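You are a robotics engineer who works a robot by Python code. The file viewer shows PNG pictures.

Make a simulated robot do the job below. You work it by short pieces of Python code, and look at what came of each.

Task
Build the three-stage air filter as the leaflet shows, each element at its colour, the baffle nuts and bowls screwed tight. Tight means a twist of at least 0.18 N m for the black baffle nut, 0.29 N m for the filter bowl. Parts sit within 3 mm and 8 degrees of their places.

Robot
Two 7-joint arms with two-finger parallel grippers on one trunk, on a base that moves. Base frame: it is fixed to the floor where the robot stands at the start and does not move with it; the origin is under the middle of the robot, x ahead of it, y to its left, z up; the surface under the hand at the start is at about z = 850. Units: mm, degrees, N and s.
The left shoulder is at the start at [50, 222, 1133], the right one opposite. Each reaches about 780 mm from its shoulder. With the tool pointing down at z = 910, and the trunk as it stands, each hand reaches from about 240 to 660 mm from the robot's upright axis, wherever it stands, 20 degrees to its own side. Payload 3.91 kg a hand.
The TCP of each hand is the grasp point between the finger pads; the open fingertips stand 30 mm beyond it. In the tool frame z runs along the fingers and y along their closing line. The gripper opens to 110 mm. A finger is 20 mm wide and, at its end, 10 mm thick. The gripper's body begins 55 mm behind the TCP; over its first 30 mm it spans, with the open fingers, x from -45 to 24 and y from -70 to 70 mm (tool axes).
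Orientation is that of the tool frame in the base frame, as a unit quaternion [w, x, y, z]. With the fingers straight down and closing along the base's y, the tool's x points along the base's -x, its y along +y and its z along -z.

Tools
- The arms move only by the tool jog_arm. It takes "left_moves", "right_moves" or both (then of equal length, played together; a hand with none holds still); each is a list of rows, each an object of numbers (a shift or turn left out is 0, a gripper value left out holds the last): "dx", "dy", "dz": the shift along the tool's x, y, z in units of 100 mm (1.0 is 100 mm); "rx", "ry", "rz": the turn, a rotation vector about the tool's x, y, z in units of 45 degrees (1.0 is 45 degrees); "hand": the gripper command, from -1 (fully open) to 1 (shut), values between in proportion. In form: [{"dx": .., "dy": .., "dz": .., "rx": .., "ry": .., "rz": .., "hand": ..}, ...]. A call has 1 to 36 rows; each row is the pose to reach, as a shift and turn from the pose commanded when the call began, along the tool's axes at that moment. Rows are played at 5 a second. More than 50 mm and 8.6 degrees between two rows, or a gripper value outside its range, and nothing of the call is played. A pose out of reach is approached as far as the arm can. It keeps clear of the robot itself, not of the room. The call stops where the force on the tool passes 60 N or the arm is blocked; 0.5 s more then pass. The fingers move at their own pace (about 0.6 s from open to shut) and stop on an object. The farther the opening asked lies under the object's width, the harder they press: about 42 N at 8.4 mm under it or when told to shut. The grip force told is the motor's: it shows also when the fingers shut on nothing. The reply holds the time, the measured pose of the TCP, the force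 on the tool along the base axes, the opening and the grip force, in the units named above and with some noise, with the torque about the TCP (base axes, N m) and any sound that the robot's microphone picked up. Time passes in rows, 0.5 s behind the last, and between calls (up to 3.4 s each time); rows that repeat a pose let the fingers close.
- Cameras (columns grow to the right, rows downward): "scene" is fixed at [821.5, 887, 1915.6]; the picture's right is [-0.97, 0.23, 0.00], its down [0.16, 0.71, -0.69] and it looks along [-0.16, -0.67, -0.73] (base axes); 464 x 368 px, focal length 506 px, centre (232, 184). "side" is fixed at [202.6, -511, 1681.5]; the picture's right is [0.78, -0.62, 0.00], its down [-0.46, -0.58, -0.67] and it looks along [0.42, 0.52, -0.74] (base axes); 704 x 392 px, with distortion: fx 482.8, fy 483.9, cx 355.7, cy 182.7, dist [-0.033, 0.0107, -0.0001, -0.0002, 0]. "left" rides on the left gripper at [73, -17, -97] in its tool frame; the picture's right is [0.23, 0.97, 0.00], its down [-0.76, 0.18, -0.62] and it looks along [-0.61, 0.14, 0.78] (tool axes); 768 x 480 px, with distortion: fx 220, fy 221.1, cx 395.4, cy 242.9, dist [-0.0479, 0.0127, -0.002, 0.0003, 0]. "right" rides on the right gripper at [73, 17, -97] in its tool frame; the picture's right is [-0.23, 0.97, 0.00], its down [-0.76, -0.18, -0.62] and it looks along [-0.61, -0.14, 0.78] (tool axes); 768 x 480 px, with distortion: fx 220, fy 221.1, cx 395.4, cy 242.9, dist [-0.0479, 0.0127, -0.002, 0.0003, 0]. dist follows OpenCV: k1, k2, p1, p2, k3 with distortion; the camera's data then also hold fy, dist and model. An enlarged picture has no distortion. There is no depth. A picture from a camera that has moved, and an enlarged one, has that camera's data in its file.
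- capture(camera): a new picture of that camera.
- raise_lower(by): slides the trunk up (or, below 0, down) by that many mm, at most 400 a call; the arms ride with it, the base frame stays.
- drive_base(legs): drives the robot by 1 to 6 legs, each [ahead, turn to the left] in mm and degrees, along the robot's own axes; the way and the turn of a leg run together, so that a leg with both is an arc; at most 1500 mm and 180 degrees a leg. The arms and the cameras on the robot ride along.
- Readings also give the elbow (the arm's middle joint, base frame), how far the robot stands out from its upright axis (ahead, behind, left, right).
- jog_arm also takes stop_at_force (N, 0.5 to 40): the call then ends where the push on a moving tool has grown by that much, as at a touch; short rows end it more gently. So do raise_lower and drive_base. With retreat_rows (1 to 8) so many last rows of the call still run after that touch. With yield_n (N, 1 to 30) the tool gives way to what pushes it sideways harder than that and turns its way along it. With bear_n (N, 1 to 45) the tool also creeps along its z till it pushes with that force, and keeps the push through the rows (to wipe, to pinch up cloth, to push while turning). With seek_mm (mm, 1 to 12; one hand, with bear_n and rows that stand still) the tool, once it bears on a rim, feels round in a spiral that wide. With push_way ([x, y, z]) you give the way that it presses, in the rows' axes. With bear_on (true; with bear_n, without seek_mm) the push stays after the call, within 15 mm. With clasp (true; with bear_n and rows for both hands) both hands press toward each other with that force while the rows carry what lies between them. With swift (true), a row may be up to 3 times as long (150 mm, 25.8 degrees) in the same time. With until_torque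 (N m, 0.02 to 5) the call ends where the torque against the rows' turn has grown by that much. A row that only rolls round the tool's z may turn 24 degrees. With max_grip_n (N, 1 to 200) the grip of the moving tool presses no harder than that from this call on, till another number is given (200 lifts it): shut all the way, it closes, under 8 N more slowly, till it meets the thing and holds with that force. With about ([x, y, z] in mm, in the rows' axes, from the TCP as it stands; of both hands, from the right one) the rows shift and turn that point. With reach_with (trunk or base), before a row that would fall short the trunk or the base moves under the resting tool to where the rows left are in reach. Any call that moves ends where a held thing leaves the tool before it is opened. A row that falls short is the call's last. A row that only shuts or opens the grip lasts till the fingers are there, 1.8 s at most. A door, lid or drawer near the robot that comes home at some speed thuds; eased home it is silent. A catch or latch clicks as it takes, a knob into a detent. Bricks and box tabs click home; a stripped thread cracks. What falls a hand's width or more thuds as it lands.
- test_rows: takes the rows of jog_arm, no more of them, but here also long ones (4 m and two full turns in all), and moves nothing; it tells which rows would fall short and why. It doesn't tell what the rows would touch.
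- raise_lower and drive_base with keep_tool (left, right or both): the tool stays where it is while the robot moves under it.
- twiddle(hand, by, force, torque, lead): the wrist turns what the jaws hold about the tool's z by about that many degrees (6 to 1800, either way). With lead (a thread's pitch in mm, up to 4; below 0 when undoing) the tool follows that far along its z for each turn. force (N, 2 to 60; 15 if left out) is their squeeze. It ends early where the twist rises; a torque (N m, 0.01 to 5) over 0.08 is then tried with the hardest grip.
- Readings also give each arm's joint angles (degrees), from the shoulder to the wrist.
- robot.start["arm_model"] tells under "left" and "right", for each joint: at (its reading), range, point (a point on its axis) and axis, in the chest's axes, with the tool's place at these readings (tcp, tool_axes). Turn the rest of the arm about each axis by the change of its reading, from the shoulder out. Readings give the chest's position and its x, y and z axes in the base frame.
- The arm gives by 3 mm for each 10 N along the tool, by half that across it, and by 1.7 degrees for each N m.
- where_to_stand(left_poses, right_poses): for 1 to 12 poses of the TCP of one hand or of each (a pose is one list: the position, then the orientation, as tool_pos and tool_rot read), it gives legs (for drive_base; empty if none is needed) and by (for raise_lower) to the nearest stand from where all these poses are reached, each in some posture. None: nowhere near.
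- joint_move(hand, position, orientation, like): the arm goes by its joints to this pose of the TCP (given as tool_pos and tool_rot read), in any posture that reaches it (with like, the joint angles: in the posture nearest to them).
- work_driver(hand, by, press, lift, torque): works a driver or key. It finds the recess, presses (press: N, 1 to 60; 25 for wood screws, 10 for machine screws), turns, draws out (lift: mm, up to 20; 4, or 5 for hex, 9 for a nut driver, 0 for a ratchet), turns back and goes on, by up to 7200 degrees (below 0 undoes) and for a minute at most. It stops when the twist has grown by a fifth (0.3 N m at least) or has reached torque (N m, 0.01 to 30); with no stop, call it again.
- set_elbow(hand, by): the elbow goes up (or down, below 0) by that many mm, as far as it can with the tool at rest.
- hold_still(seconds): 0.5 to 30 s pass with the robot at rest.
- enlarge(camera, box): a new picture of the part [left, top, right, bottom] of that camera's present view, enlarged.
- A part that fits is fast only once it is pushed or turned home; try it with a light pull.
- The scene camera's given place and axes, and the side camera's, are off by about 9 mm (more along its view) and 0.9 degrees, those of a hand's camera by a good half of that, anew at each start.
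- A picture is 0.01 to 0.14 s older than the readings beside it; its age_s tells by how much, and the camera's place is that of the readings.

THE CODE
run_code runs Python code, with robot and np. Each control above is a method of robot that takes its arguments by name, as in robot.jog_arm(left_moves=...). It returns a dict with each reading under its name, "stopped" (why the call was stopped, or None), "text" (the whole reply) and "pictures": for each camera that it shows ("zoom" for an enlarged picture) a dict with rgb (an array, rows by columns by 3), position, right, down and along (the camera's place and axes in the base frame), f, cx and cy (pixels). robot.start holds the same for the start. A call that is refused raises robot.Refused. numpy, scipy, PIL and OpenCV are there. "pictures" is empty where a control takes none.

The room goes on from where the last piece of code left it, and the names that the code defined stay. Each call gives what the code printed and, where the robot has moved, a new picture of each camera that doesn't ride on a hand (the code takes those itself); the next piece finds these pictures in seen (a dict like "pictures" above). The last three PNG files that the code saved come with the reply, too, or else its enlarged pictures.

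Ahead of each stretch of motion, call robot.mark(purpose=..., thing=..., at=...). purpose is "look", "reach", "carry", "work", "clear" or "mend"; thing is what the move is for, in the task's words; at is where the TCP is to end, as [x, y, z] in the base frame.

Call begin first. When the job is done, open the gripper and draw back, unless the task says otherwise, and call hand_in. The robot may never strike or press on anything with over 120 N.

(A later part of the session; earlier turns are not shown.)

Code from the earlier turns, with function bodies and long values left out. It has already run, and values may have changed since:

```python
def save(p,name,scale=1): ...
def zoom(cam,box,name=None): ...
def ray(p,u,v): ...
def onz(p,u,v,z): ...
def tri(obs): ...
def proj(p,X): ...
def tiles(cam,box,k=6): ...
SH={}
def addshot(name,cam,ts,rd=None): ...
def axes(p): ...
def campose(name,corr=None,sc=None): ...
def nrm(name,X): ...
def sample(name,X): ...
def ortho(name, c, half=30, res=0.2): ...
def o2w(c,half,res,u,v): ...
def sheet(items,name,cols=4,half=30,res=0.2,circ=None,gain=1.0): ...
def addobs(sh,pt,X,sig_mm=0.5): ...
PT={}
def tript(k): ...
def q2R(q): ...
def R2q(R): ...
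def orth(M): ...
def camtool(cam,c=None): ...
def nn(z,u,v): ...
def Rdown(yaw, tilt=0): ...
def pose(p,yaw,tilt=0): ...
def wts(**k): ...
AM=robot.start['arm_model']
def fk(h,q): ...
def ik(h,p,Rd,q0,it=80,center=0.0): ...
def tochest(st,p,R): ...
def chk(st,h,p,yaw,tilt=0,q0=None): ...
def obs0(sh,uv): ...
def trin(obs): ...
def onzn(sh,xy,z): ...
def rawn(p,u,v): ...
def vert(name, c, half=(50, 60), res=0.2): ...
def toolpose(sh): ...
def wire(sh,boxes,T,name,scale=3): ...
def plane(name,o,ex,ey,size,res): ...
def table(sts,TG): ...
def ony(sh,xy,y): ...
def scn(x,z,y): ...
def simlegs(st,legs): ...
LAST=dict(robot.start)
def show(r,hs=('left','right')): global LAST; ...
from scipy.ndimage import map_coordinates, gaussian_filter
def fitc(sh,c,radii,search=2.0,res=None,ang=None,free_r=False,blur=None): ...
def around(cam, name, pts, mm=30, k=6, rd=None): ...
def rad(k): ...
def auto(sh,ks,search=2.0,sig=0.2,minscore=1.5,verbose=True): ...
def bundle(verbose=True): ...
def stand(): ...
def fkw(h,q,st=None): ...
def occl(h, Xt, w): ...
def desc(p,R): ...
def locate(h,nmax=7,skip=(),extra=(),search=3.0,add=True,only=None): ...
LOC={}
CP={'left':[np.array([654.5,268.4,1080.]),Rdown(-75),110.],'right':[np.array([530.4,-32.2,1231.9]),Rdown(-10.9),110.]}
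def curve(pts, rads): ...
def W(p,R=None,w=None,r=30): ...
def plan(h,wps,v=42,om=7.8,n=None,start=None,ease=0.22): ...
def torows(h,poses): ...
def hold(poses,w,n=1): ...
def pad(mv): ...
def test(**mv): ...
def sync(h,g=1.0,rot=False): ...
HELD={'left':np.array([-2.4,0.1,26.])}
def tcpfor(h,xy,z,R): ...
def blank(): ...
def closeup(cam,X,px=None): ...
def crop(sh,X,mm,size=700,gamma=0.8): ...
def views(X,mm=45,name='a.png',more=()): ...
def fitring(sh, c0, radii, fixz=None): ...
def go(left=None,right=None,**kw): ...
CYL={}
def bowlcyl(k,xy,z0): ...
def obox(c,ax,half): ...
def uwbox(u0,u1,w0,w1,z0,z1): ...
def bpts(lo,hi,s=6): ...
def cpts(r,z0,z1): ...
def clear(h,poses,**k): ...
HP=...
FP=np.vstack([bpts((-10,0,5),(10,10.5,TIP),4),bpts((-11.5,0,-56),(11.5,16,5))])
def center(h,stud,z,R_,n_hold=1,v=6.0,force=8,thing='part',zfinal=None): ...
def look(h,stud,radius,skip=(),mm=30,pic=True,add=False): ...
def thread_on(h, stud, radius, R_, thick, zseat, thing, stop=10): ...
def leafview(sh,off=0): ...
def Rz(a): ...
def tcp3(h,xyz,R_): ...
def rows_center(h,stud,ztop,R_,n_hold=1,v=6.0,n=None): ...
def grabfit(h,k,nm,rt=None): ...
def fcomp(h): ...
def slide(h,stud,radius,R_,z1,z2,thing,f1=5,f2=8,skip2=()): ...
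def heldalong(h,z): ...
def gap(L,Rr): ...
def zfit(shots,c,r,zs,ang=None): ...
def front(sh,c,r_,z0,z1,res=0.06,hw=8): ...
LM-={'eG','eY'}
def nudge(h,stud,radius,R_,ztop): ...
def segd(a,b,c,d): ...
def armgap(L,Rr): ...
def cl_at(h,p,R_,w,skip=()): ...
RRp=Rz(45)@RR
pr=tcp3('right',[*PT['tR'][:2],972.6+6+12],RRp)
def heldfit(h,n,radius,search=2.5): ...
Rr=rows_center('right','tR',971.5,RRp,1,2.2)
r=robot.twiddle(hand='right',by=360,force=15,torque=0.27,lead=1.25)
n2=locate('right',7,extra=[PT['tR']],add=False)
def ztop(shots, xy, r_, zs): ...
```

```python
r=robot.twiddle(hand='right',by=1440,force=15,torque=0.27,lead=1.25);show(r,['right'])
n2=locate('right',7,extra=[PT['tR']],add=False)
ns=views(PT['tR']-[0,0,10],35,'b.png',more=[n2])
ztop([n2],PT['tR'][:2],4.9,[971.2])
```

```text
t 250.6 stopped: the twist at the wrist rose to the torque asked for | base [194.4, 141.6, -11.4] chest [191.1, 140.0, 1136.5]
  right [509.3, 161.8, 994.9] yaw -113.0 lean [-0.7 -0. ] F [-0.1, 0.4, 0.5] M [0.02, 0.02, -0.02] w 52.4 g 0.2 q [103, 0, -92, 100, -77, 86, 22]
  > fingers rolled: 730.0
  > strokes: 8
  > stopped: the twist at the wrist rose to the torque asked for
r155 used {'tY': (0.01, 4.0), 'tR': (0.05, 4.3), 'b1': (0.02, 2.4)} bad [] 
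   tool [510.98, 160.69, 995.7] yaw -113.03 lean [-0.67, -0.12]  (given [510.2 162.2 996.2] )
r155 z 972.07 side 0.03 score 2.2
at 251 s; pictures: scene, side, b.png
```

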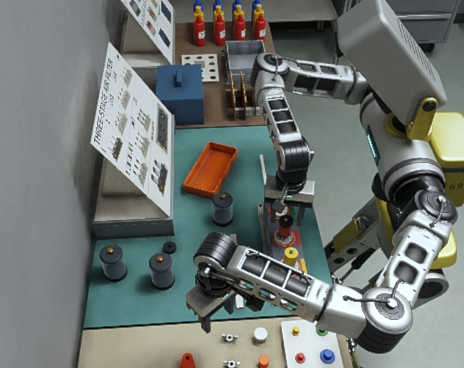

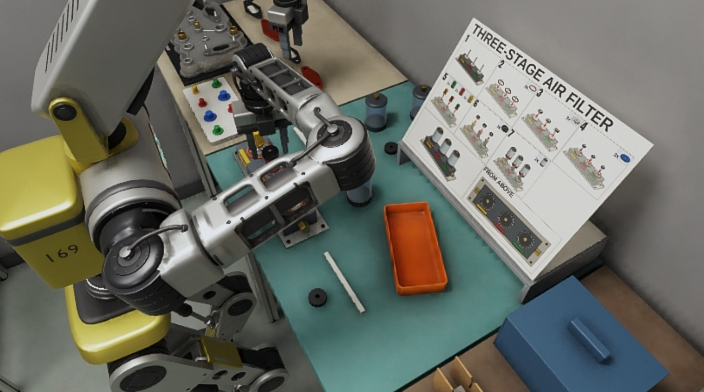

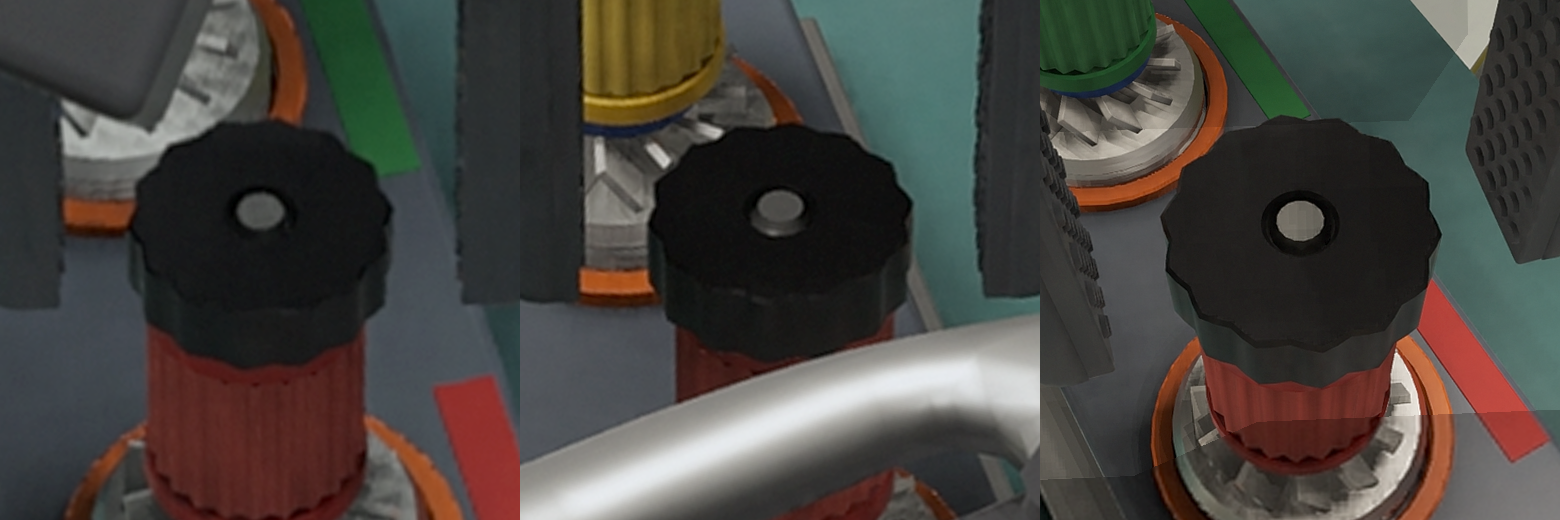

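```python
sync('right',1.0,rot=True);CP['right'][2]=52.
CYL['stR'].append((PT['bR'][:2],17.7,960,972.2))
c2=CP['right'][0].copy();xr=PT['n1'][:2]
# lobes of the nut
def lobes(sh,c,N=14,r_=17.0,res=0.1):
    half=r_+5;im=ortho(sh,c,half,res).astype(float).sum(2);m=im.shape[0]/2-0.5;a=np.radians(np.arange(0,360,1.))
    o,_=campose(sh);d=(np.array(c)-o)[:2];far=np.cos(a-np.arctan2(d[1],d[0]))>0.1
    v=map_coordinates(im,[m-r_*np.cos(a)/res,m-r_*np.sin(a)/res],order=1);v=v-gaussian_filter(v,14,mode='wrap')
    z=(-v*far*np.exp(1j*N*a)).sum();return np.degrees(np.angle(z))/N%(360/N),abs(z)/np.abs(v*far).sum()
print('n2 (80.8 -> 3.7)',lobes('r141',PT['n2']),'n1',lobes('r0',PT['n1']),lobes('r141',PT['n1']),'n3',lobes('r0',PT['n3']),lobes('l1',PT['n3']),lobes('l82',PT['n3']))
def nutyaw(ph,near,N=14):
    y=ph+180/N-90;return y+round((near-y)/(360/N))*360/N
y1=nutyaw(lobes('r0',PT['n1'])[0],-30);RR=Rdown(y1);print(y1)
Rr=plan('right',[W([c2[0],c2[1],1032],r=18),W([450,-70,1020],RR,w=50,r=70),W([*xr,950],r=30),W([*xr,905])],v=38,ease=0.26)
d=clear('right',Rr);test(right=Rr+plan('right',[W([*xr,882])],start=Rr[-1]))
```

```text
n2 (80.8 -> 3.7) (np.float64(2.882014888271762), np.float64(0.46645192528397605)) n1 (np.float64(16.30851765697285), np.float64(0.1729443162220462)) (np.float64(15.626737392796677), np.float64(0.6160339962520257)) n3 (np.float64(22.50747068229689), np.float64(0.6878281193228875)) (np.float64(22.356671872608015), np.float64(0.7056949401860098)) (np.float64(22.181202849260657), np.float64(0.6035879837104031))
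-35.12005377159858
clear right [('stR', 8.1), ('n1', 14.9), ('stG', 22.0), ('rail2', 35.2)]
test: every row is in reach
at 251 s; pictures: scene, side
```

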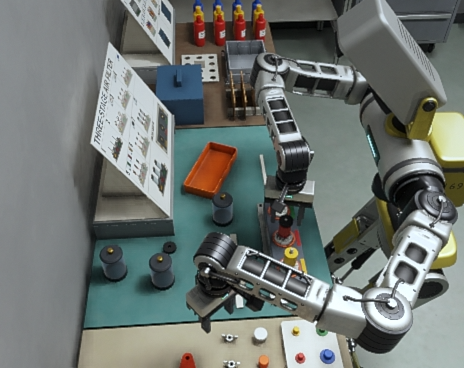

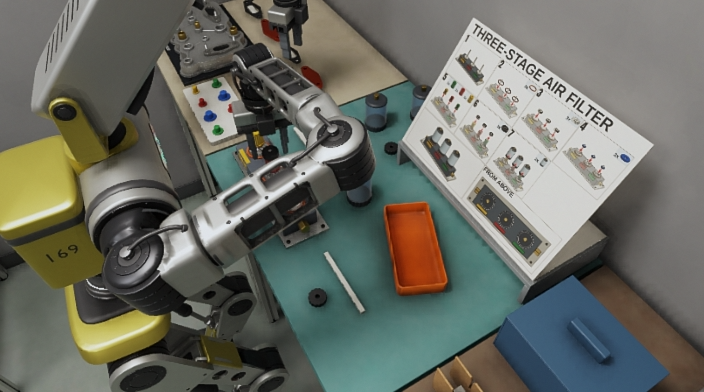

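```python
robot.mark(purpose='reach',thing='black baffle nut',at=[*map(float,xr),882])
r=go(right=Rr)
n2=locate('right',6,extra=[PT['n1']],search=4.5);print(CP['right'][0]-LOC['right'][0])
sheet([(n2,PT['n1'],'n1',[4.9,17.7])],'a.png',cols=1,half=30,res=0.08,gain=1.5)
ns=views(PT['tR']-[0,0,22],42,'b.png')
```

```text
t 254.9 stopped: None | base [194.4, 141.6, -11.4] chest [192.0, 140.5, 1135.8]
  right [420.3, -122.2, 903.2] yaw -34.9 lean [-0.1  0.1] F [0.2, -0.2, 0.5] M [0.0, -0.02, 0.04] w 50.7 g 0.0 q [79, 66, -90, 142, -100, 87, -81]
  > right joints allow a turn about the tool's z of: [250.0, -90.0]
r158 used {'n1': (0.13, 1.5), 'sB': (0.12, 2.7), 'sA': (0.13, 2.5)} bad [] 
   tool [419.92, -121.83, 904.41] yaw -34.95 lean [-0.11, 0.1]  (given [ 421.2 -120.4  903.7] )
[-1.   0.9  0.6]
at 255 s; pictures: scene, side, a.png, b.png
```

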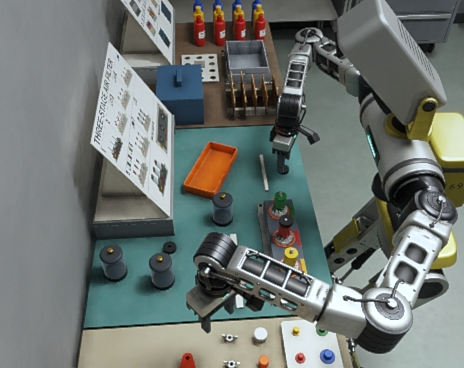

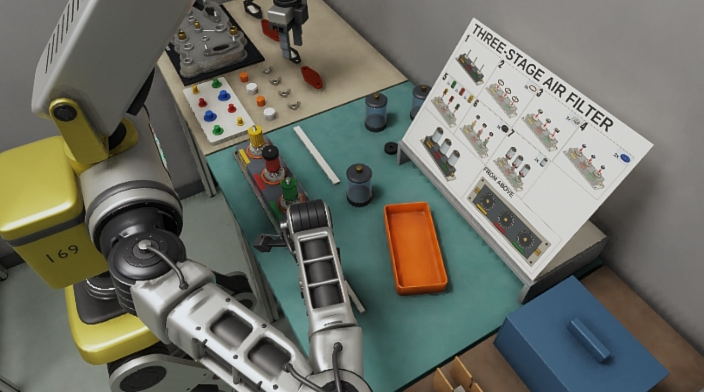

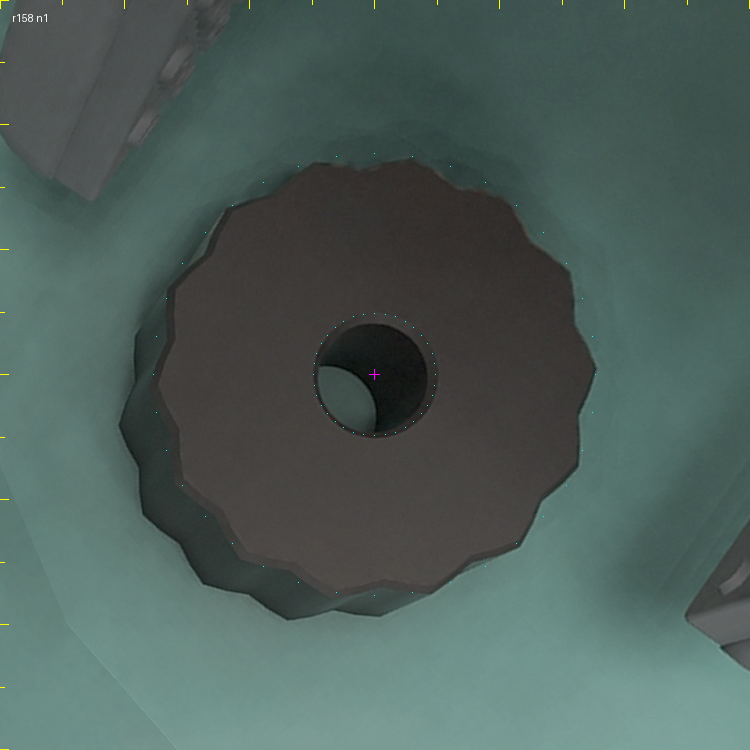

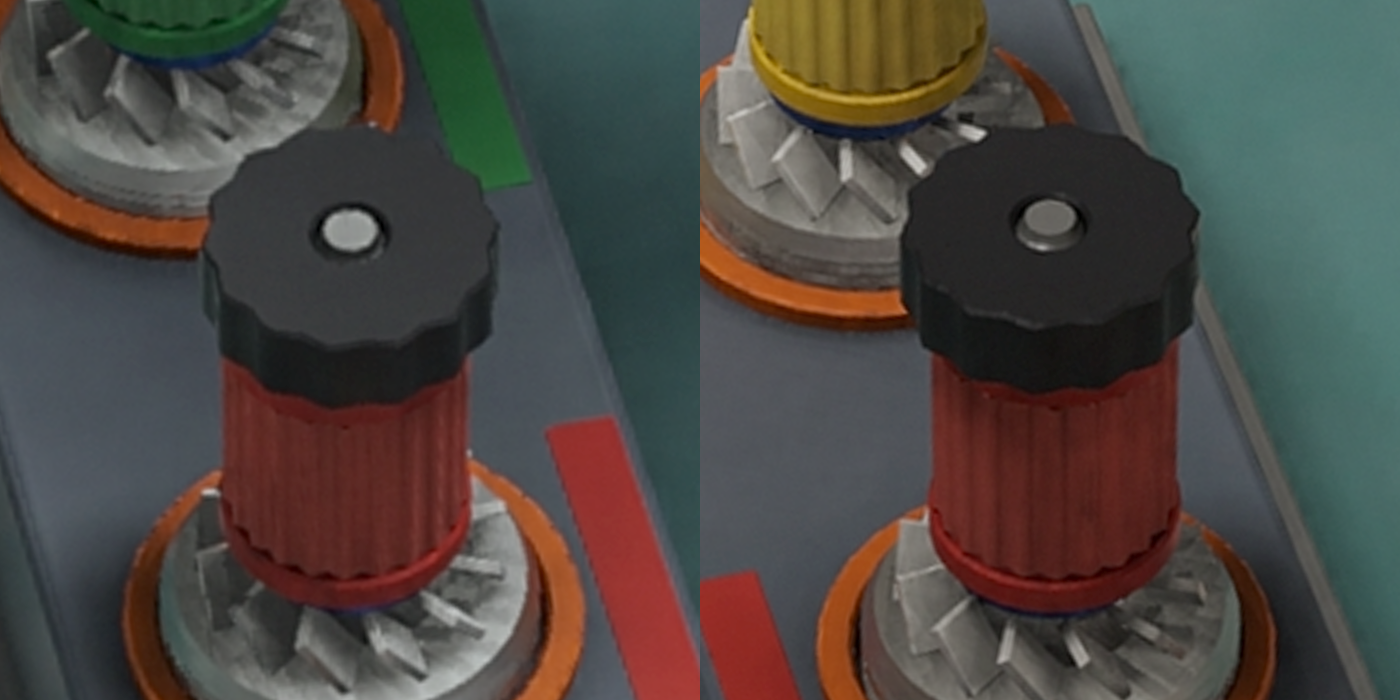

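```python
AXOFF={'right':np.array([0,-0.33,0]),'left':np.array([0,0.22,0])}
def pick_nut(h,k,R_,z=882.0):
    gr=np.r_[PT[k][:2],z]-R_@AXOFF[h];sync(h,0.85)
    robot.mark(purpose='reach',thing='black baffle nut',at=gr.tolist())
    r=go(**{h:plan(h,[W(gr+[0,0,15],R_,r=3),W(gr,w=44)],v=7)},stop_at_force=8)
    assert not r['stopped']
    n=locate(h,6,extra=[PT[k]],add=False);e=gr-LOC[h][0];print('err',e)
    assert np.linalg.norm(e[:2])<3
    sync(h,0.75);LM.discard(k);CYL.pop(k)
    r=go(**{h:[[gr,R_,44.],[gr,R_,0.]]},max_grip_n=25)
    assert 31<r[h+'_grip_width']<37
    n=locate(h,6,extra=[PT[k]],add=False)
    X,s=fitc(n,PT[k],4.9,1.5,blur=0.12);HELD[h]=(X-LOC[h][0])@LOC[h][1];print(X,s,HELD[h])
    sheet([(n,X,k,[4.9,17.7])],'a.png',cols=1,half=30,res=0.1,gain=1.5)
pick_nut('right','n1',RR)
RRp=Rdown(28);pr=tcp3('right',[*PT['tG'][:2],972.6+6+12],RRp);c2=CP['right'][0].copy()
Rr=plan('right',[W([c2[0],c2[1],925],r=25),W([455,-60,1028],r=50),W([pr[0],pr[1],1030],RRp,r=16),W(pr)],v=34,ease=0.28)
d=clear('right',Rr,held=(17.7,22,34));t_=test(right=Rr);assert d>8 and 'every row' in t_['text']
robot.mark(purpose='carry',thing='black baffle nut',at=[float(pr[0]),float(pr[1]),998])
r=go(right=Rr)
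n2=look('right','tG',4.9,skip=['tG'],pic=True)
```

```text
t 256.5 stopped: None | base [194.4, 141.6, -11.4] chest [192.6, 139.2, 1134.3]
  right [418.7, -119.7, 881.1] yaw -34.9 lean [-0.1  0.1] F [-0.7, 1.0, -0.1] M [-0.01, 0.04, 0.01] w 44.6 g 0.2 q [78, 66, -94, 141, -105, 84, -80]
  > right joints allow a turn about the tool's z of: [250.0, -90.0]
r161 used {'n1': (0.04, 1.4), 'sB': (0.01, 2.6)} bad [] 
   tool [417.92, -120.16, 881.56] yaw -34.93 lean [0.01, 0.16]  (given [ 418.6 -120.2  881. ] )
err [ 1.2 -0.5  0.4]
t 257.3 stopped: None | base [194.4, 141.6, -11.4] chest [192.6, 139.2, 1134.3]
  right [420.5, -121.4, 882.6] yaw -34.9 lean [-0.1  0.1] F [-0.3, 0.2, -0.5] M [-0.01, 0.01, -0.02] w 34.5 g 23.5 q [79, 65, -94, 141, -104, 84, -80]
  > right joints allow a turn about the tool's z of: [250.0, -90.0]
r162 used {'sB': (0.01, 2.7)} bad [] 
   tool [419.81, -119.94, 881.81] yaw -34.98 lean [0.03, 0.12]  (given [ 419.7 -120.6  881.4] )
[ 419.5 -119.8  860.2] 1.9966625971591134 [ 0.3 -0.1 21.6]
clear right [('stG', 14.5), ('rail2', 33.8), ('stR', 44.9), ('manifold', 81.6)]
test: every row is in reach
t 261.6 stopped: None | base [194.4, 141.6, -11.4] chest [191.5, 140.1, 1136.2]
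  right [496.6, 72.4, 1012.9] yaw 28.0 lean [-0.1 -0.1] F [-0.3, 0.6, 0.6] M [-0.01, 0.0, -0.03] w 34.5 g 23.7 q [94, 17, -80, 115, -82, 98, -120]
  > right joints allow a turn about the tool's z of: [340.0, -50.0]
r163 used {'tR': (0.07, 3.7), 'sA': (0.01, 3.4), 'sB': (0.03, 3.2), 'sC': (0.04, 2.1)} bad [] 
   tool [496.54, 70.95, 1012.53] yaw 27.97 lean [-0.08, -0.05]  (given [ 496.8   73.4 1012.4] )
held at [496.5, 70.67, 990.96] score 1.7 in tool [0.13, -0.23, 21.58]
off [0.8, -0.52] | cmd-loc [-0.62, 0.49, -0.35]
at 262 s; pictures: scene, side, a.png, b.png
```

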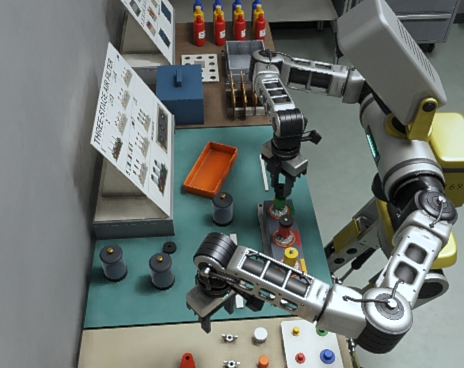

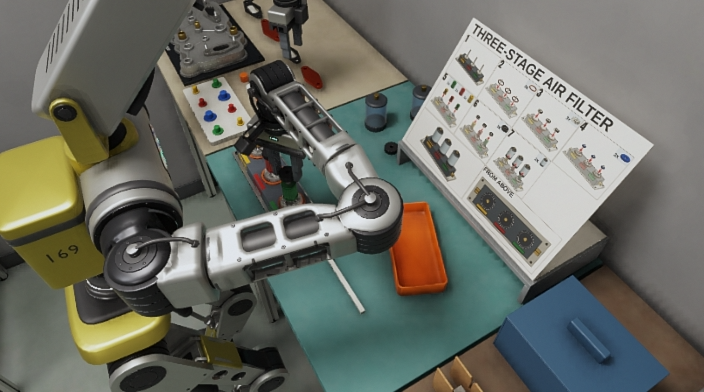

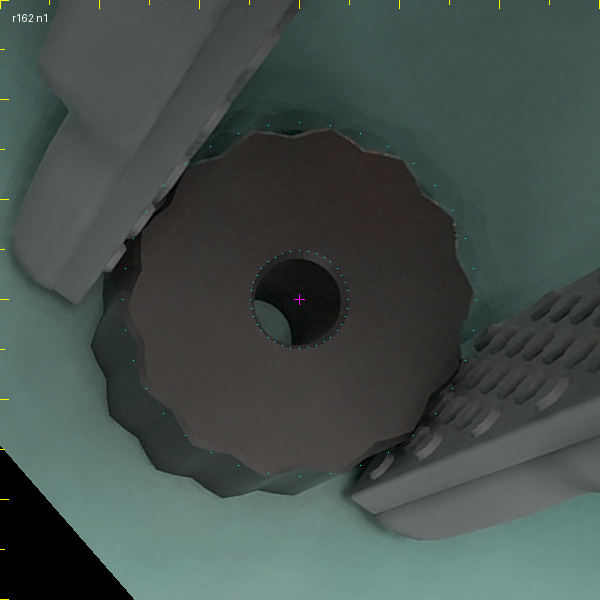

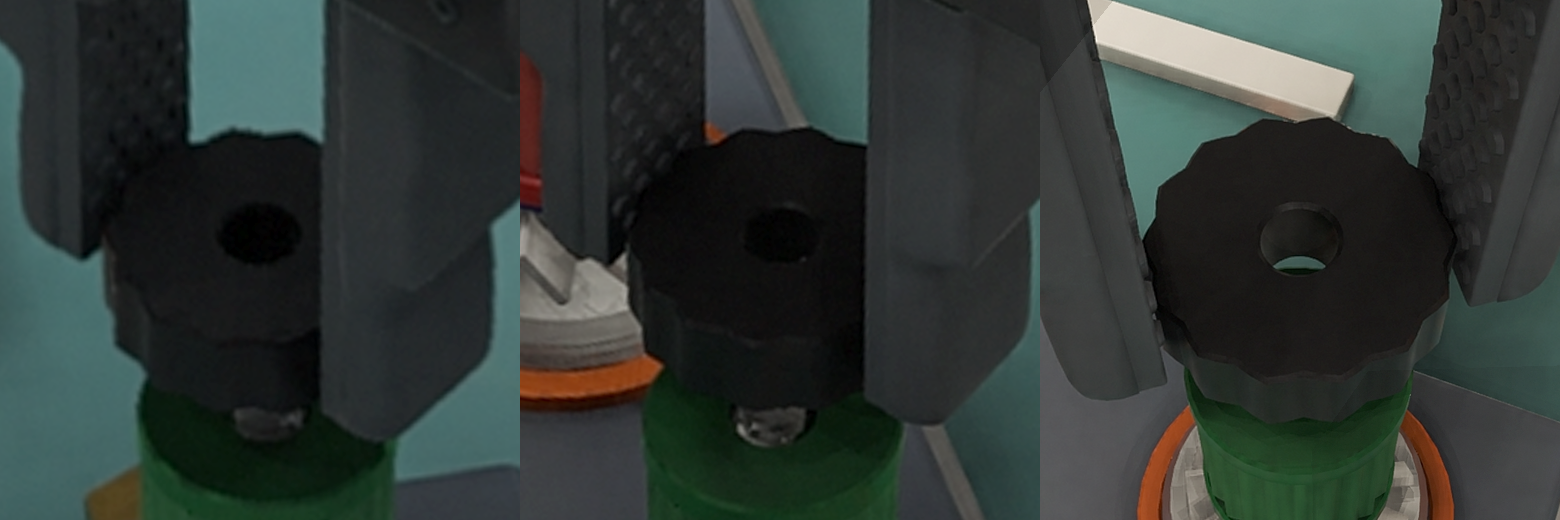

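```python
import inspect
sync('right',0.9)
robot.mark(purpose='carry',thing='black baffle nut',at=tcp3('right',[*PT['tG'][:2],976],RRp).tolist())
r=go(right=rows_center('right','tG',971.5,RRp,1,2.2),stop_at_force=4)
n=look('right','tG',4.9)
print(LOC['right'][0])
```

```text
!! right ended 5.4 mm from its aim
t 264.4 stopped: stopped in row 12 (right hand): the force on the tool changed by as much as was asked; the commanded pose now lies on the row's line, as far along as the tool got | base [194.4, 141.6, -11.4] chest [191.6, 140.4, 1136.1]
  right [495.0, 72.2, 998.4] yaw 28.0 lean [0.1 0.1] F [1.1, 2.2, -0.1] M [0.02, -0.04, 0.02] w 34.5 g 23.4 q [92, 18, -82, 116, -84, 97, -120]
  > right joints allow a turn about the tool's z of: [340.0, -50.0]
  > stopped in row 12 (right hand): the force on the tool changed by as much as was asked; the commanded pose now lies on the row's line, as far along as the tool got
r166 used {'tG': (0.1, 3.2), 'tR': (0.03, 3.5), 'sA': (0.07, 3.5), 'sB': (0.03, 3.1), 'sC': (0.05, 2.2)} bad [] 
   tool [495.09, 71.15, 998.25] yaw 27.97 lean [0.08, 0.26]  (given [495.5  72.6 998. ] )
held at [495.2, 71.25, 976.67] score 2.0 in tool [-0.07, -0.03, 21.58]
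off [-0.49, 0.06] | cmd-loc [0.61, 0.31, 0.19]
[495.1  71.2 998.3]
at 264 s; pictures: scene, side, b.png
```

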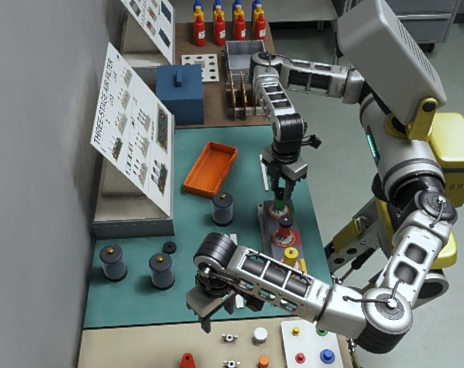

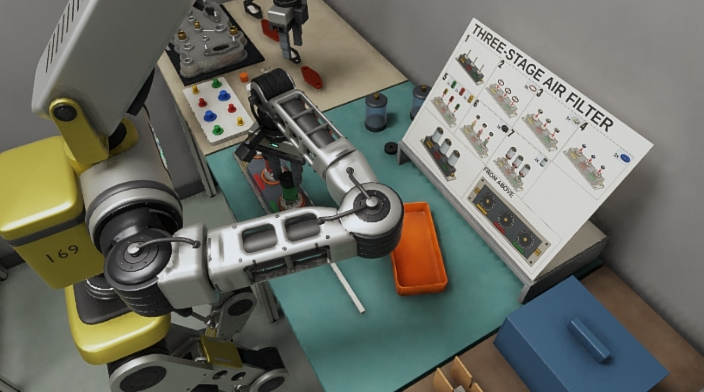

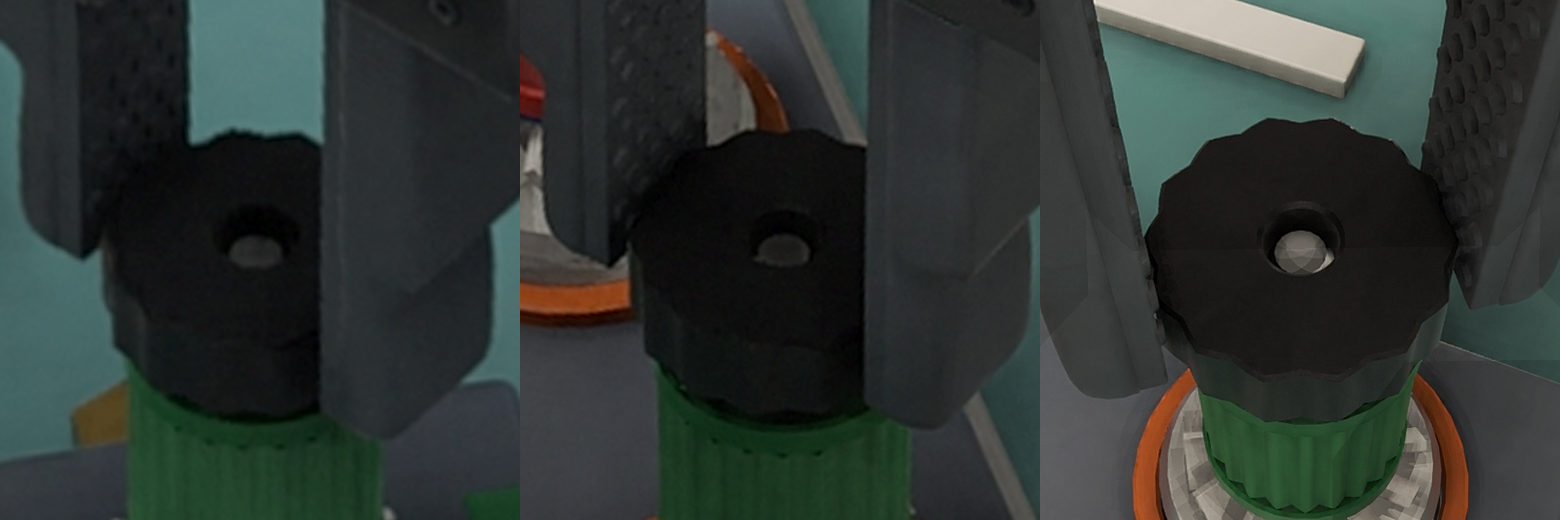

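```python
robot.mark(purpose='work',thing='black baffle nut',at=[495.7,71.2,993.7])
r=robot.twiddle(hand='right',by=1440,force=15,torque=0.27,lead=1.25)
show(r,['right'])
n=locate('right',7,extra=[PT['tG']],add=False)
ztop([n],PT['tG'][:2],4.9,[972])
views(PT['tG']-[0,0,5],30,'b.png',more=[n])
```

```text
t 334.9 stopped: the twist at the wrist rose to the torque asked for | base [194.4, 141.6, -11.4] chest [191.5, 140.0, 1136.2]
  right [495.1, 71.9, 994.9] yaw -117.7 lean [-0.1 -0.3] F [0.4, 0.0, 1.0] M [0.0, 0.0, -0.01] w 53.0 g 0.1 q [110, 17, -98, 116, -74, 80, 23]
  > fingers rolled: 1091.0
  > strokes: 8
  > stopped: the twist at the wrist rose to the torque asked for
r169 used {'tR': (0.01, 5.6), 'tG': (0.05, 4.2), 'b1': (0.02, 3.0)} bad ['sA'] 
   tool [495.82, 70.98, 995.07] yaw -117.72 lean [-0.3, -0.44]  (given [494.7  71.8 994.7] )
r169 z 972.08 side 0.04 score 2.2
at 335 s; pictures: scene, side, b.png
```

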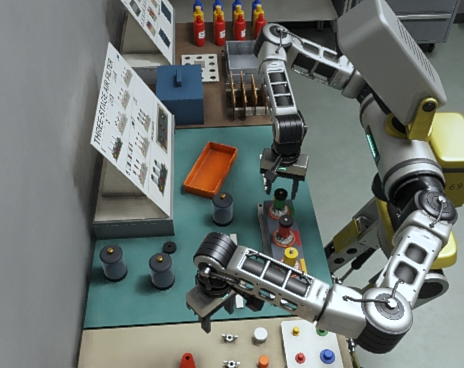

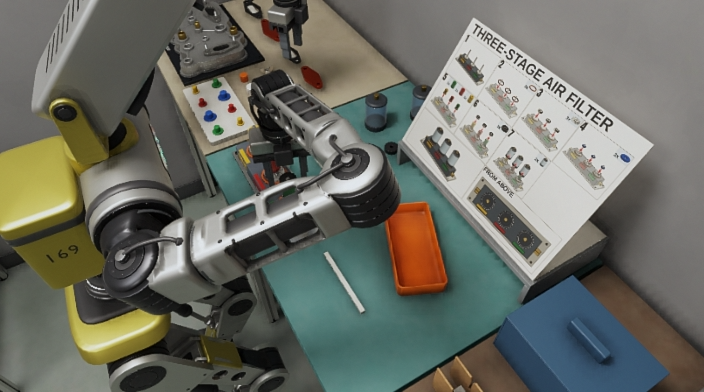

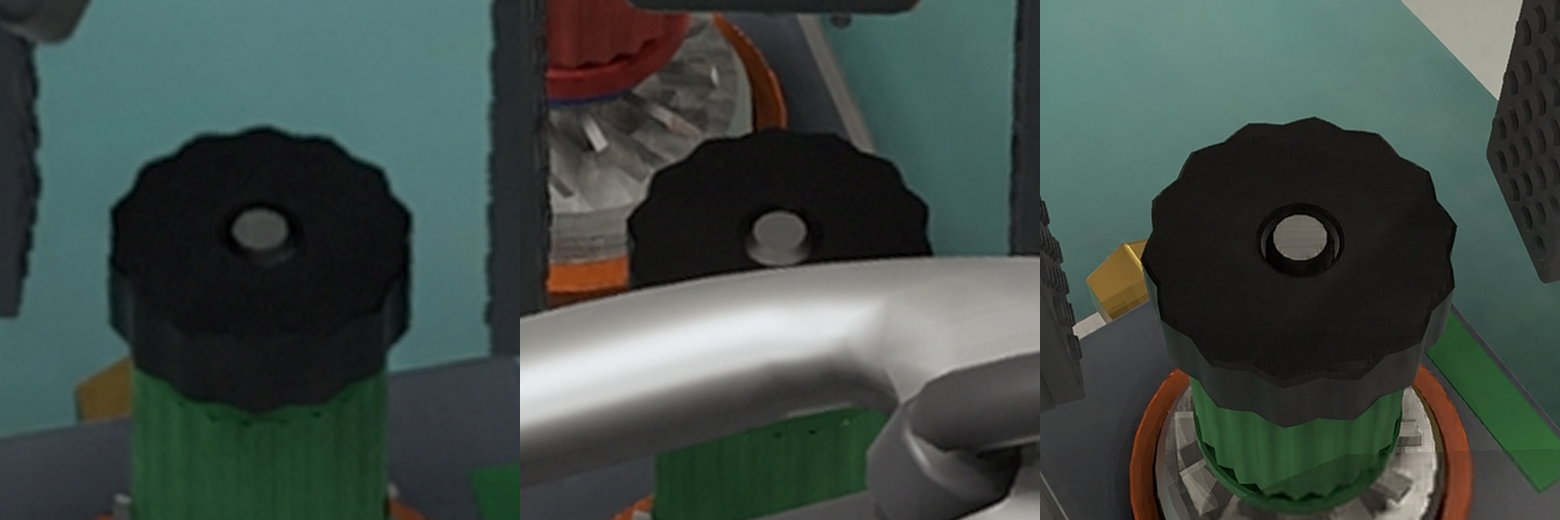

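```python
CYL['stG'].append((PT['tG'][:2].copy(),17.7,960,972.2))
CP['right'][2]=53.;sync('right',1.0,rot=True)
nl=locate('left',7,add=False)
print(CP['left'][0],LOC['left'][0])
print(LAST['left_joint angles'],LAST['right_joint angles'])
print({h:np.round(AM[h]['range']).tolist() for h in AM})
print('nutyaw',nutyaw(22.4,63))
st=stand()
for y in (-120,-90,-60,-30,0,30,60,90):
    q,e,m=chk(st,'right',[639,23.1,935],y,0,np.array(LAST['right_joint angles']));q2,e2,m2=chk(st,'right',[495.7,71.2,975],y,0,np.array(LAST['right_joint angles']))
    print(y,q.round(),round(e,1),round(m),'|',q2.round(),round(e2,1),round(m2),cl_at('right',[639,23.1,925],Rdown(y),80,skip=['b1']))
```

```text
l172 used {'tY': (0.03, 3.4), 'sD': (0.07, 3.3), 'sC': (0.09, 3.6), 'tR': (0.07, 2.8), 'sB': (0.06, 2.1)} bad [] 
   tool [732.79, 400.43, 1031.01] yaw -60.14 lean [-0.11, 0.03]  (given [ 732.6  399.2 1031.9] )
[ 730.  400. 1030.] [ 732.8  400.4 1031. ]
[103.7, 59.1, -93.7, 84.6, 96.2, -98.8, -23.2] [109.5, 17.1, -98.3, 116.3, -73.8, 80.3, 22.7]
{'left': [[-66.0, 170.0], [-23.0, 147.0], [-147.0, 147.0], [2.0, 144.0], [-164.0, 164.0], [-115.0, 115.0], [-172.0, 172.0]], 'right': [[-66.0, 170.0], [-23.0, 147.0], [-147.0, 147.0], [2.0, 144.0], [-164.0, 164.0], [-115.0, 115.0], [-172.0, 172.0]]}
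nutyaw 73.82857142857144
-120 [  96.   16. -101.   86.  -83.   81.   -3.] 0.0 34 | [ 107.   17. -100.  117.  -77.   79.   26.] 0.0 27 clear right [('tray', 48.8), ('manifold', 55.9), ('stG', 71.9)]
-90 [  96.   16. -101.   86.  -83.   82.  -33.] 0.0 33 | [ 107.   17. -100.  117.  -78.   79.   -4.] 0.0 27 clear right [('manifold', 55.3), ('tray', 70.0), ('stG', 72.6)]
-60 [  96.   16. -101.   86.  -83.   82.  -63.] 0.0 33 | [107.  17. -99. 117. -78.  79. -34.] 0.0 27 clear right [('tray', 59.6), ('manifold', 61.2), ('standtop', 79.3)]
-30 [  96.   16. -100.   86.  -84.   82.  -93.] 0.0 33 | [106.  17. -99. 117. -78.  79. -64.] 0.0 27 clear right [('tray', 36.6), ('stG', 59.5), ('stR', 79.3)]
0 [  96.   16. -100.   86.  -84.   82. -122.] 0.0 33 | [106.  17. -99. 117. -78.  80. -94.] 0.0 27 clear right [('tray', 23.8), ('stG', 52.1), ('manifold', 89.2)]
30 [  95.   16.  -98.   86.  -85.   83. -152.] 0.0 20 | [ 104.   17.  -97.  117.  -79.   81. -124.] 0.0 27 clear right [('tray', 26.3), ('manifold', 67.1), ('stG', 75.0)]
60 [  92.   17.  -94.   86.  -88.   86. -172.] 35.7 0 | [ 102.   18.  -95.  117.  -81.   84. -153.] 0.0 19 clear right [('tray', 48.8), ('manifold', 55.9), ('stG', 71.9)]
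90 [ 101.   15. -107.   86.  -78.   77.  147.] 0.0 25 | [ 131.    8. -122.  117.  -58.   54.  165.] 0.0 7 clear right [('manifold', 55.3), ('tray', 70.0), ('stG', 72.6)]
at 335 s; pictures: 984_zoom.png, 985_zoom.png, 986_zoom.png
```

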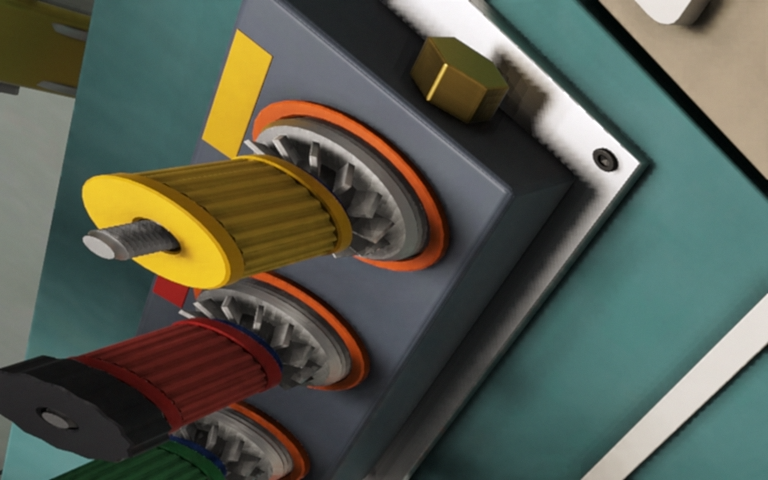

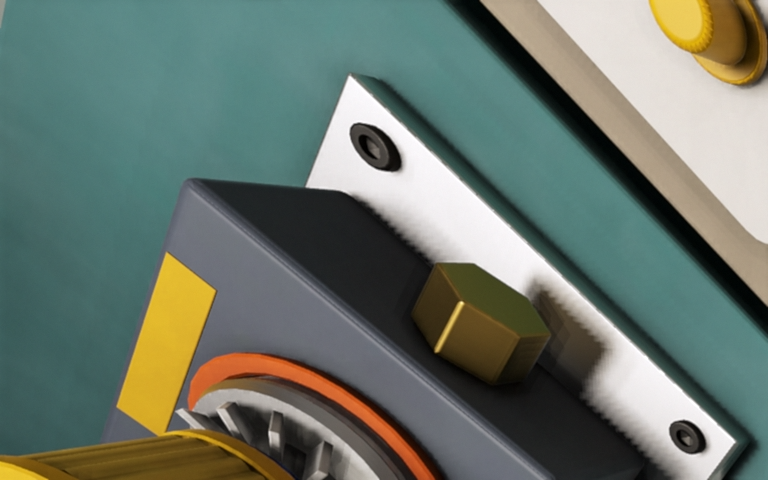

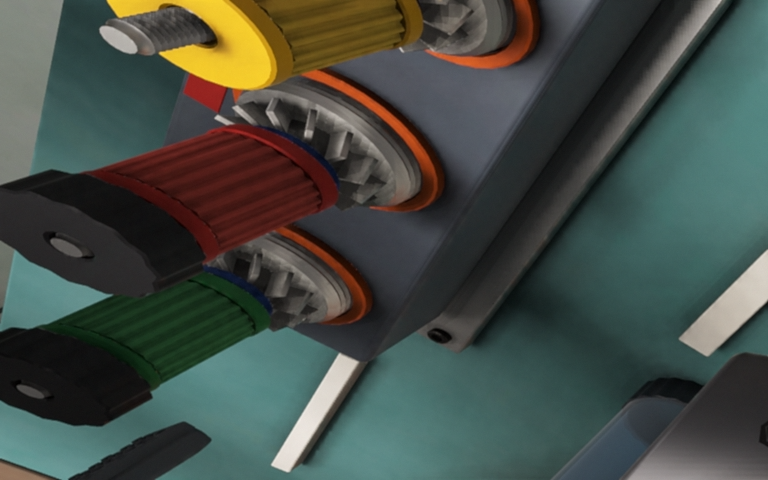

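```python
sync('left',1.0,rot=True)
for y in (45,48,52,56,60,63,66,70,74):
    for z in (882,885):
        q,e,m=chk(st,'left',[*PT['n3'][:2],z],y,0,np.array(LAST['left_joint angles']))
        print(y,z,q.round(),round(e,1),round(m),cl_at('left',[*PT['n3'][:2],z],Rdown(y),46,skip=['n3']))
print(HP['left'].min(0),HP['left'].max(0),FP.min(0),FP.max(0))
for y in (-60,-30,0,30,60):
    q,e,m=chk(st,'left',[*PT['tY'][:2],998],y,0,np.array(LAST['left_joint angles']));print(y,q.round(),round(e,1),round(m))
```

```text
45 882 [ 82.  -0. -86.  30.  83. -85.  87.] 0.0 23 clear left [('leaflet', -0.8), ('standtop', 10.0), ('wallL', 10.0)]
45 885 [ 83.  -0. -86.  30.  83. -86.  87.] 0.0 23 clear left [('leaflet', -2.0), ('wallL', 12.0), ('standtop', 12.0)]
48 882 [ 82.  -0. -86.  30.  83. -85.  90.] 0.0 23 clear left [('leaflet', -0.8), ('standtop', 10.0), ('wallL', 10.0)]
48 885 [ 83.  -0. -86.  30.  83. -86.  90.] 0.0 23 clear left [('leaflet', -0.8), ('standtop', 13.0), ('wallL', 13.0)]
52 882 [ 82.  -0. -86.  30.  83. -85.  94.] 0.0 23 clear left [('leaflet', 1.4), ('standtop', 10.0), ('wallL', 10.0)]
52 885 [ 83.  -0. -86.  30.  83. -86.  94.] 0.0 23 clear left [('leaflet', 1.4), ('standtop', 13.0), ('wallL', 13.0)]
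56 882 [ 82.  -0. -86.  30.  83. -85.  98.] 0.0 23 clear left [('leaflet', 4.1), ('wallL', 10.1), ('standtop', 10.1)]
56 885 [ 83.  -0. -86.  30.  83. -86.  98.] 0.0 23 clear left [('leaflet', 3.9), ('wallL', 13.0), ('standtop', 13.0)]
60 882 [ 82.  -0. -86.  30.  83. -85. 102.] 0.0 23 clear left [('leaflet', 7.6), ('wallL', 10.6), ('standtop', 10.6)]
60 885 [ 83.  -0. -86.  30.  83. -86. 102.] 0.0 23 clear left [('leaflet', 6.9), ('wallL', 13.5), ('standtop', 13.5)]
63 882 [ 82.  -0. -86.  30.  83. -85. 105.] 0.0 23 clear left [('leaflet', 9.6), ('wallL', 11.5), ('standtop', 11.5)]
63 885 [ 83.  -0. -86.  30.  83. -86. 105.] 0.0 23 clear left [('leaflet', 9.6), ('wallL', 14.2), ('standtop', 14.2)]
66 882 [ 82.  -0. -86.  30.  83. -85. 108.] 0.0 23 clear left [('leaflet', 6.4), ('wallL', 12.8), ('standtop', 12.8)]
66 885 [ 83.  -0. -86.  30.  83. -86. 108.] 0.0 23 clear left [('leaflet', 7.9), ('wallL', 15.2), ('standtop', 15.2)]
70 882 [ 82.  -0. -86.  30.  83. -85. 112.] 0.0 23 clear left [('leaflet', 2.2), ('wallL', 14.9), ('standtop', 14.9)]
70 885 [ 83.  -0. -86.  30.  83. -86. 112.] 0.0 23 clear left [('leaflet', 3.6), ('wallL', 17.1), ('standtop', 17.1)]
74 882 [ 82.  -0. -86.  30.  83. -85. 116.] 0.0 23 clear left [('leaflet', -2.0), ('wallL', 17.5), ('standtop', 17.5)]
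74 885 [ 83.  -0. -86.  30.  83. -86. 116.] 0.0 23 clear left [('leaflet', -0.5), ('wallL', 19.3), ('standtop', 19.3)]
[ -50.  -51. -240.] [ 98.  51. -50.] [-11.5   0.  -56. ] [11.5 16.  31.8]
-60 [106.  54. -95. 134. 102. -89.  31.] 0.0 10
-30 [106.  54. -95. 134. 102. -89.  61.] 0.0 10
0 [107.  54. -95. 134. 102. -89.  91.] 0.0 10
30 [108.  54. -97. 134. 103. -88. 121.] 0.0 10
60 [ 110.   54. -100.  134.  103.  -87.  150.] 0.0 10
at 335 s; pictures: none, as the robot has not moved
```

```python
RN3=Rdown(63);pre3=np.r_[PT['n3'][:2],930.]
for z in (882,900,930,960,990,1020): print(z,cl_at('left',[*PT['n3'][:2],z],RN3,50,skip=['n3']))
pre3=np.r_[PT['n3'][:2]+12*np.array([-0.1,0.5]),925.]
Lp=plan('left',[W([745,215,1020],Rdown(30),r=60),W([762,122,985],RN3,r=40),W(pre3,RN3,50)],v=34)
Rp=plan('right',[W(CP['right'][0]+[0,0,38],r=18),W([548,-62,1020],Rdown(-30),76)],v=30)
print(len(Lp),len(Rp))
Lp2=[list(CP['left'])]*4+Lp
clear('left',Lp2);clear('right',Rp);armgap(Lp2,Rp);test(left=Lp2,right=Rp)
```

```text
882 clear left [('leaflet', 9.6), ('wallL', 11.5), ('standtop', 11.5)]
900 clear left [('leaflet', 8.6), ('wallL', 20.7), ('standtop', 20.7)]
930 clear left [('leaflet', 8.6), ('wallL', 20.9), ('standtop', 20.9)]
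960 clear left [('leaflet', 9.4), ('wallL', 24.6), ('standtop', 24.6)]
990 clear left [('leaflet', 20.7), ('wallL', 43.3), ('standtop', 43.3)]
1020 clear left [('leaflet', 26.1), ('standtop', 70.4), ('wallL', 70.4)]
23 17
clear left [('leaflet', 14.3), ('wallL', 26.4), ('standtop', 26.4), ('n3', 33.1)]
clear right [('stG', 8.7), ('stR', 58.0), ('manifold', 68.0), ('b1', 70.2)]
arm axes apart [329, 328, 333, 332, 335, 339, 345, 352, 359, 368, 365, 358, 352, 345, 337, 325, 311, 296, 272, 253, 240, 234, 233, 236, 239, 242, 243] {'left': [91.0, 3.0, -100.0, 36.0, 98.0, -85.0, 107.0], 'right': [103.0, 40.0, -91.0, 112.0, -78.0, 93.0, -89.0]}
test: every row is in reach
at 335 s; pictures: scene, side
```

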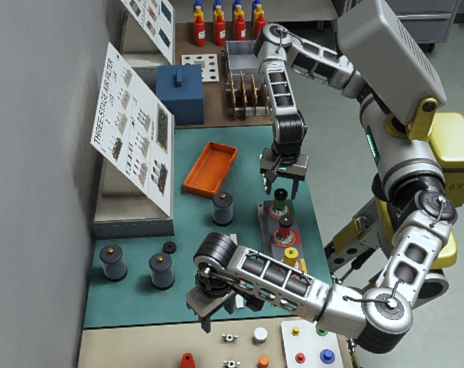

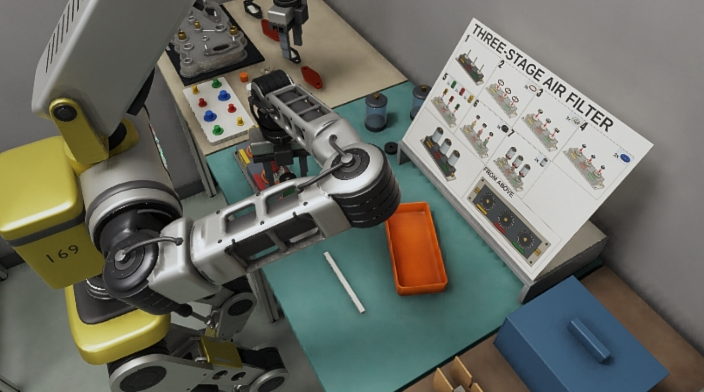

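```python
pre3=np.r_[PT['n3'][:2]+np.array([-3,9]),932.]
Lp=plan('left',[W([745,215,1020],Rdown(30),r=60),W([766,122,985],RN3,r=40),W(pre3,RN3,50)],v=32)
Rp=plan('right',[W(CP['right'][0]+[0,0,38],r=18),W([548,-62,1020],Rdown(-30),76)],v=30)
clear('left',Lp);clear('right',Rp);armgap(Lp,Rp)
robot.mark(purpose='reach',thing='black baffle nut',at=pre3.tolist())
r=go(left=Lp,right=Rp)
n=locate('left',7,extra=[PT['n3']],add=False)
im=robot.capture(camera='left')['pictures']['left']['rgb']
from PIL import Image
Image.fromarray(im).save('a.png')
```

```text
clear left [('leaflet', 17.0), ('wallL', 29.5), ('standtop', 29.5), ('b2', 38.2)]
clear right [('stG', 8.7), ('stR', 58.0), ('manifold', 68.0), ('b1', 70.2)]
arm axes apart [329, 328, 332, 332, 331, 325, 315, 306, 298, 292, 287, 285, 285, 285, 271, 255, 243, 237, 236, 237, 240, 242, 243] {'left': [92.0, 4.0, -100.0, 39.0, 98.0, -85.0, 108.0], 'right': [103.0, 40.0, -91.0, 112.0, -78.0, 93.0, -89.0]}
t 339.8 stopped: None | base [194.4, 141.6, -11.4] chest [192.2, 139.2, 1139.1]
  left [791.7, 100.4, 930.6] yaw 63.0 lean [-0.1  0.1] F [0.1, -0.3, -1.1] M [-0.01, -0.02, -0.01] w 50.5 g 0.1 q [91, 4, -98, 38, 97, -86, 108]
  right [547.4, -63.8, 1020.6] yaw -30.3 lean [-0.1  0.3] F [0.3, 1.0, -0.7] M [-0.04, 0.0, 0.01] w 75.8 g 0.1 q [102, 40, -90, 112, -78, 93, -88]
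  > left joints allow a turn about the tool's z of: [280.0, -60.0]
  > right joints allow a turn about the tool's z of: [280.0, -80.0]
l173 used {'n3': (0.04, 2.1), 'sD': (0.01, 2.7)} bad [] 
   tool [792.16, 98.78, 931.86] yaw 63.12 lean [-0.23, 0.26]  (given [792.5 100.4 931.6] )
at 340 s; pictures: scene, side, a.png
```

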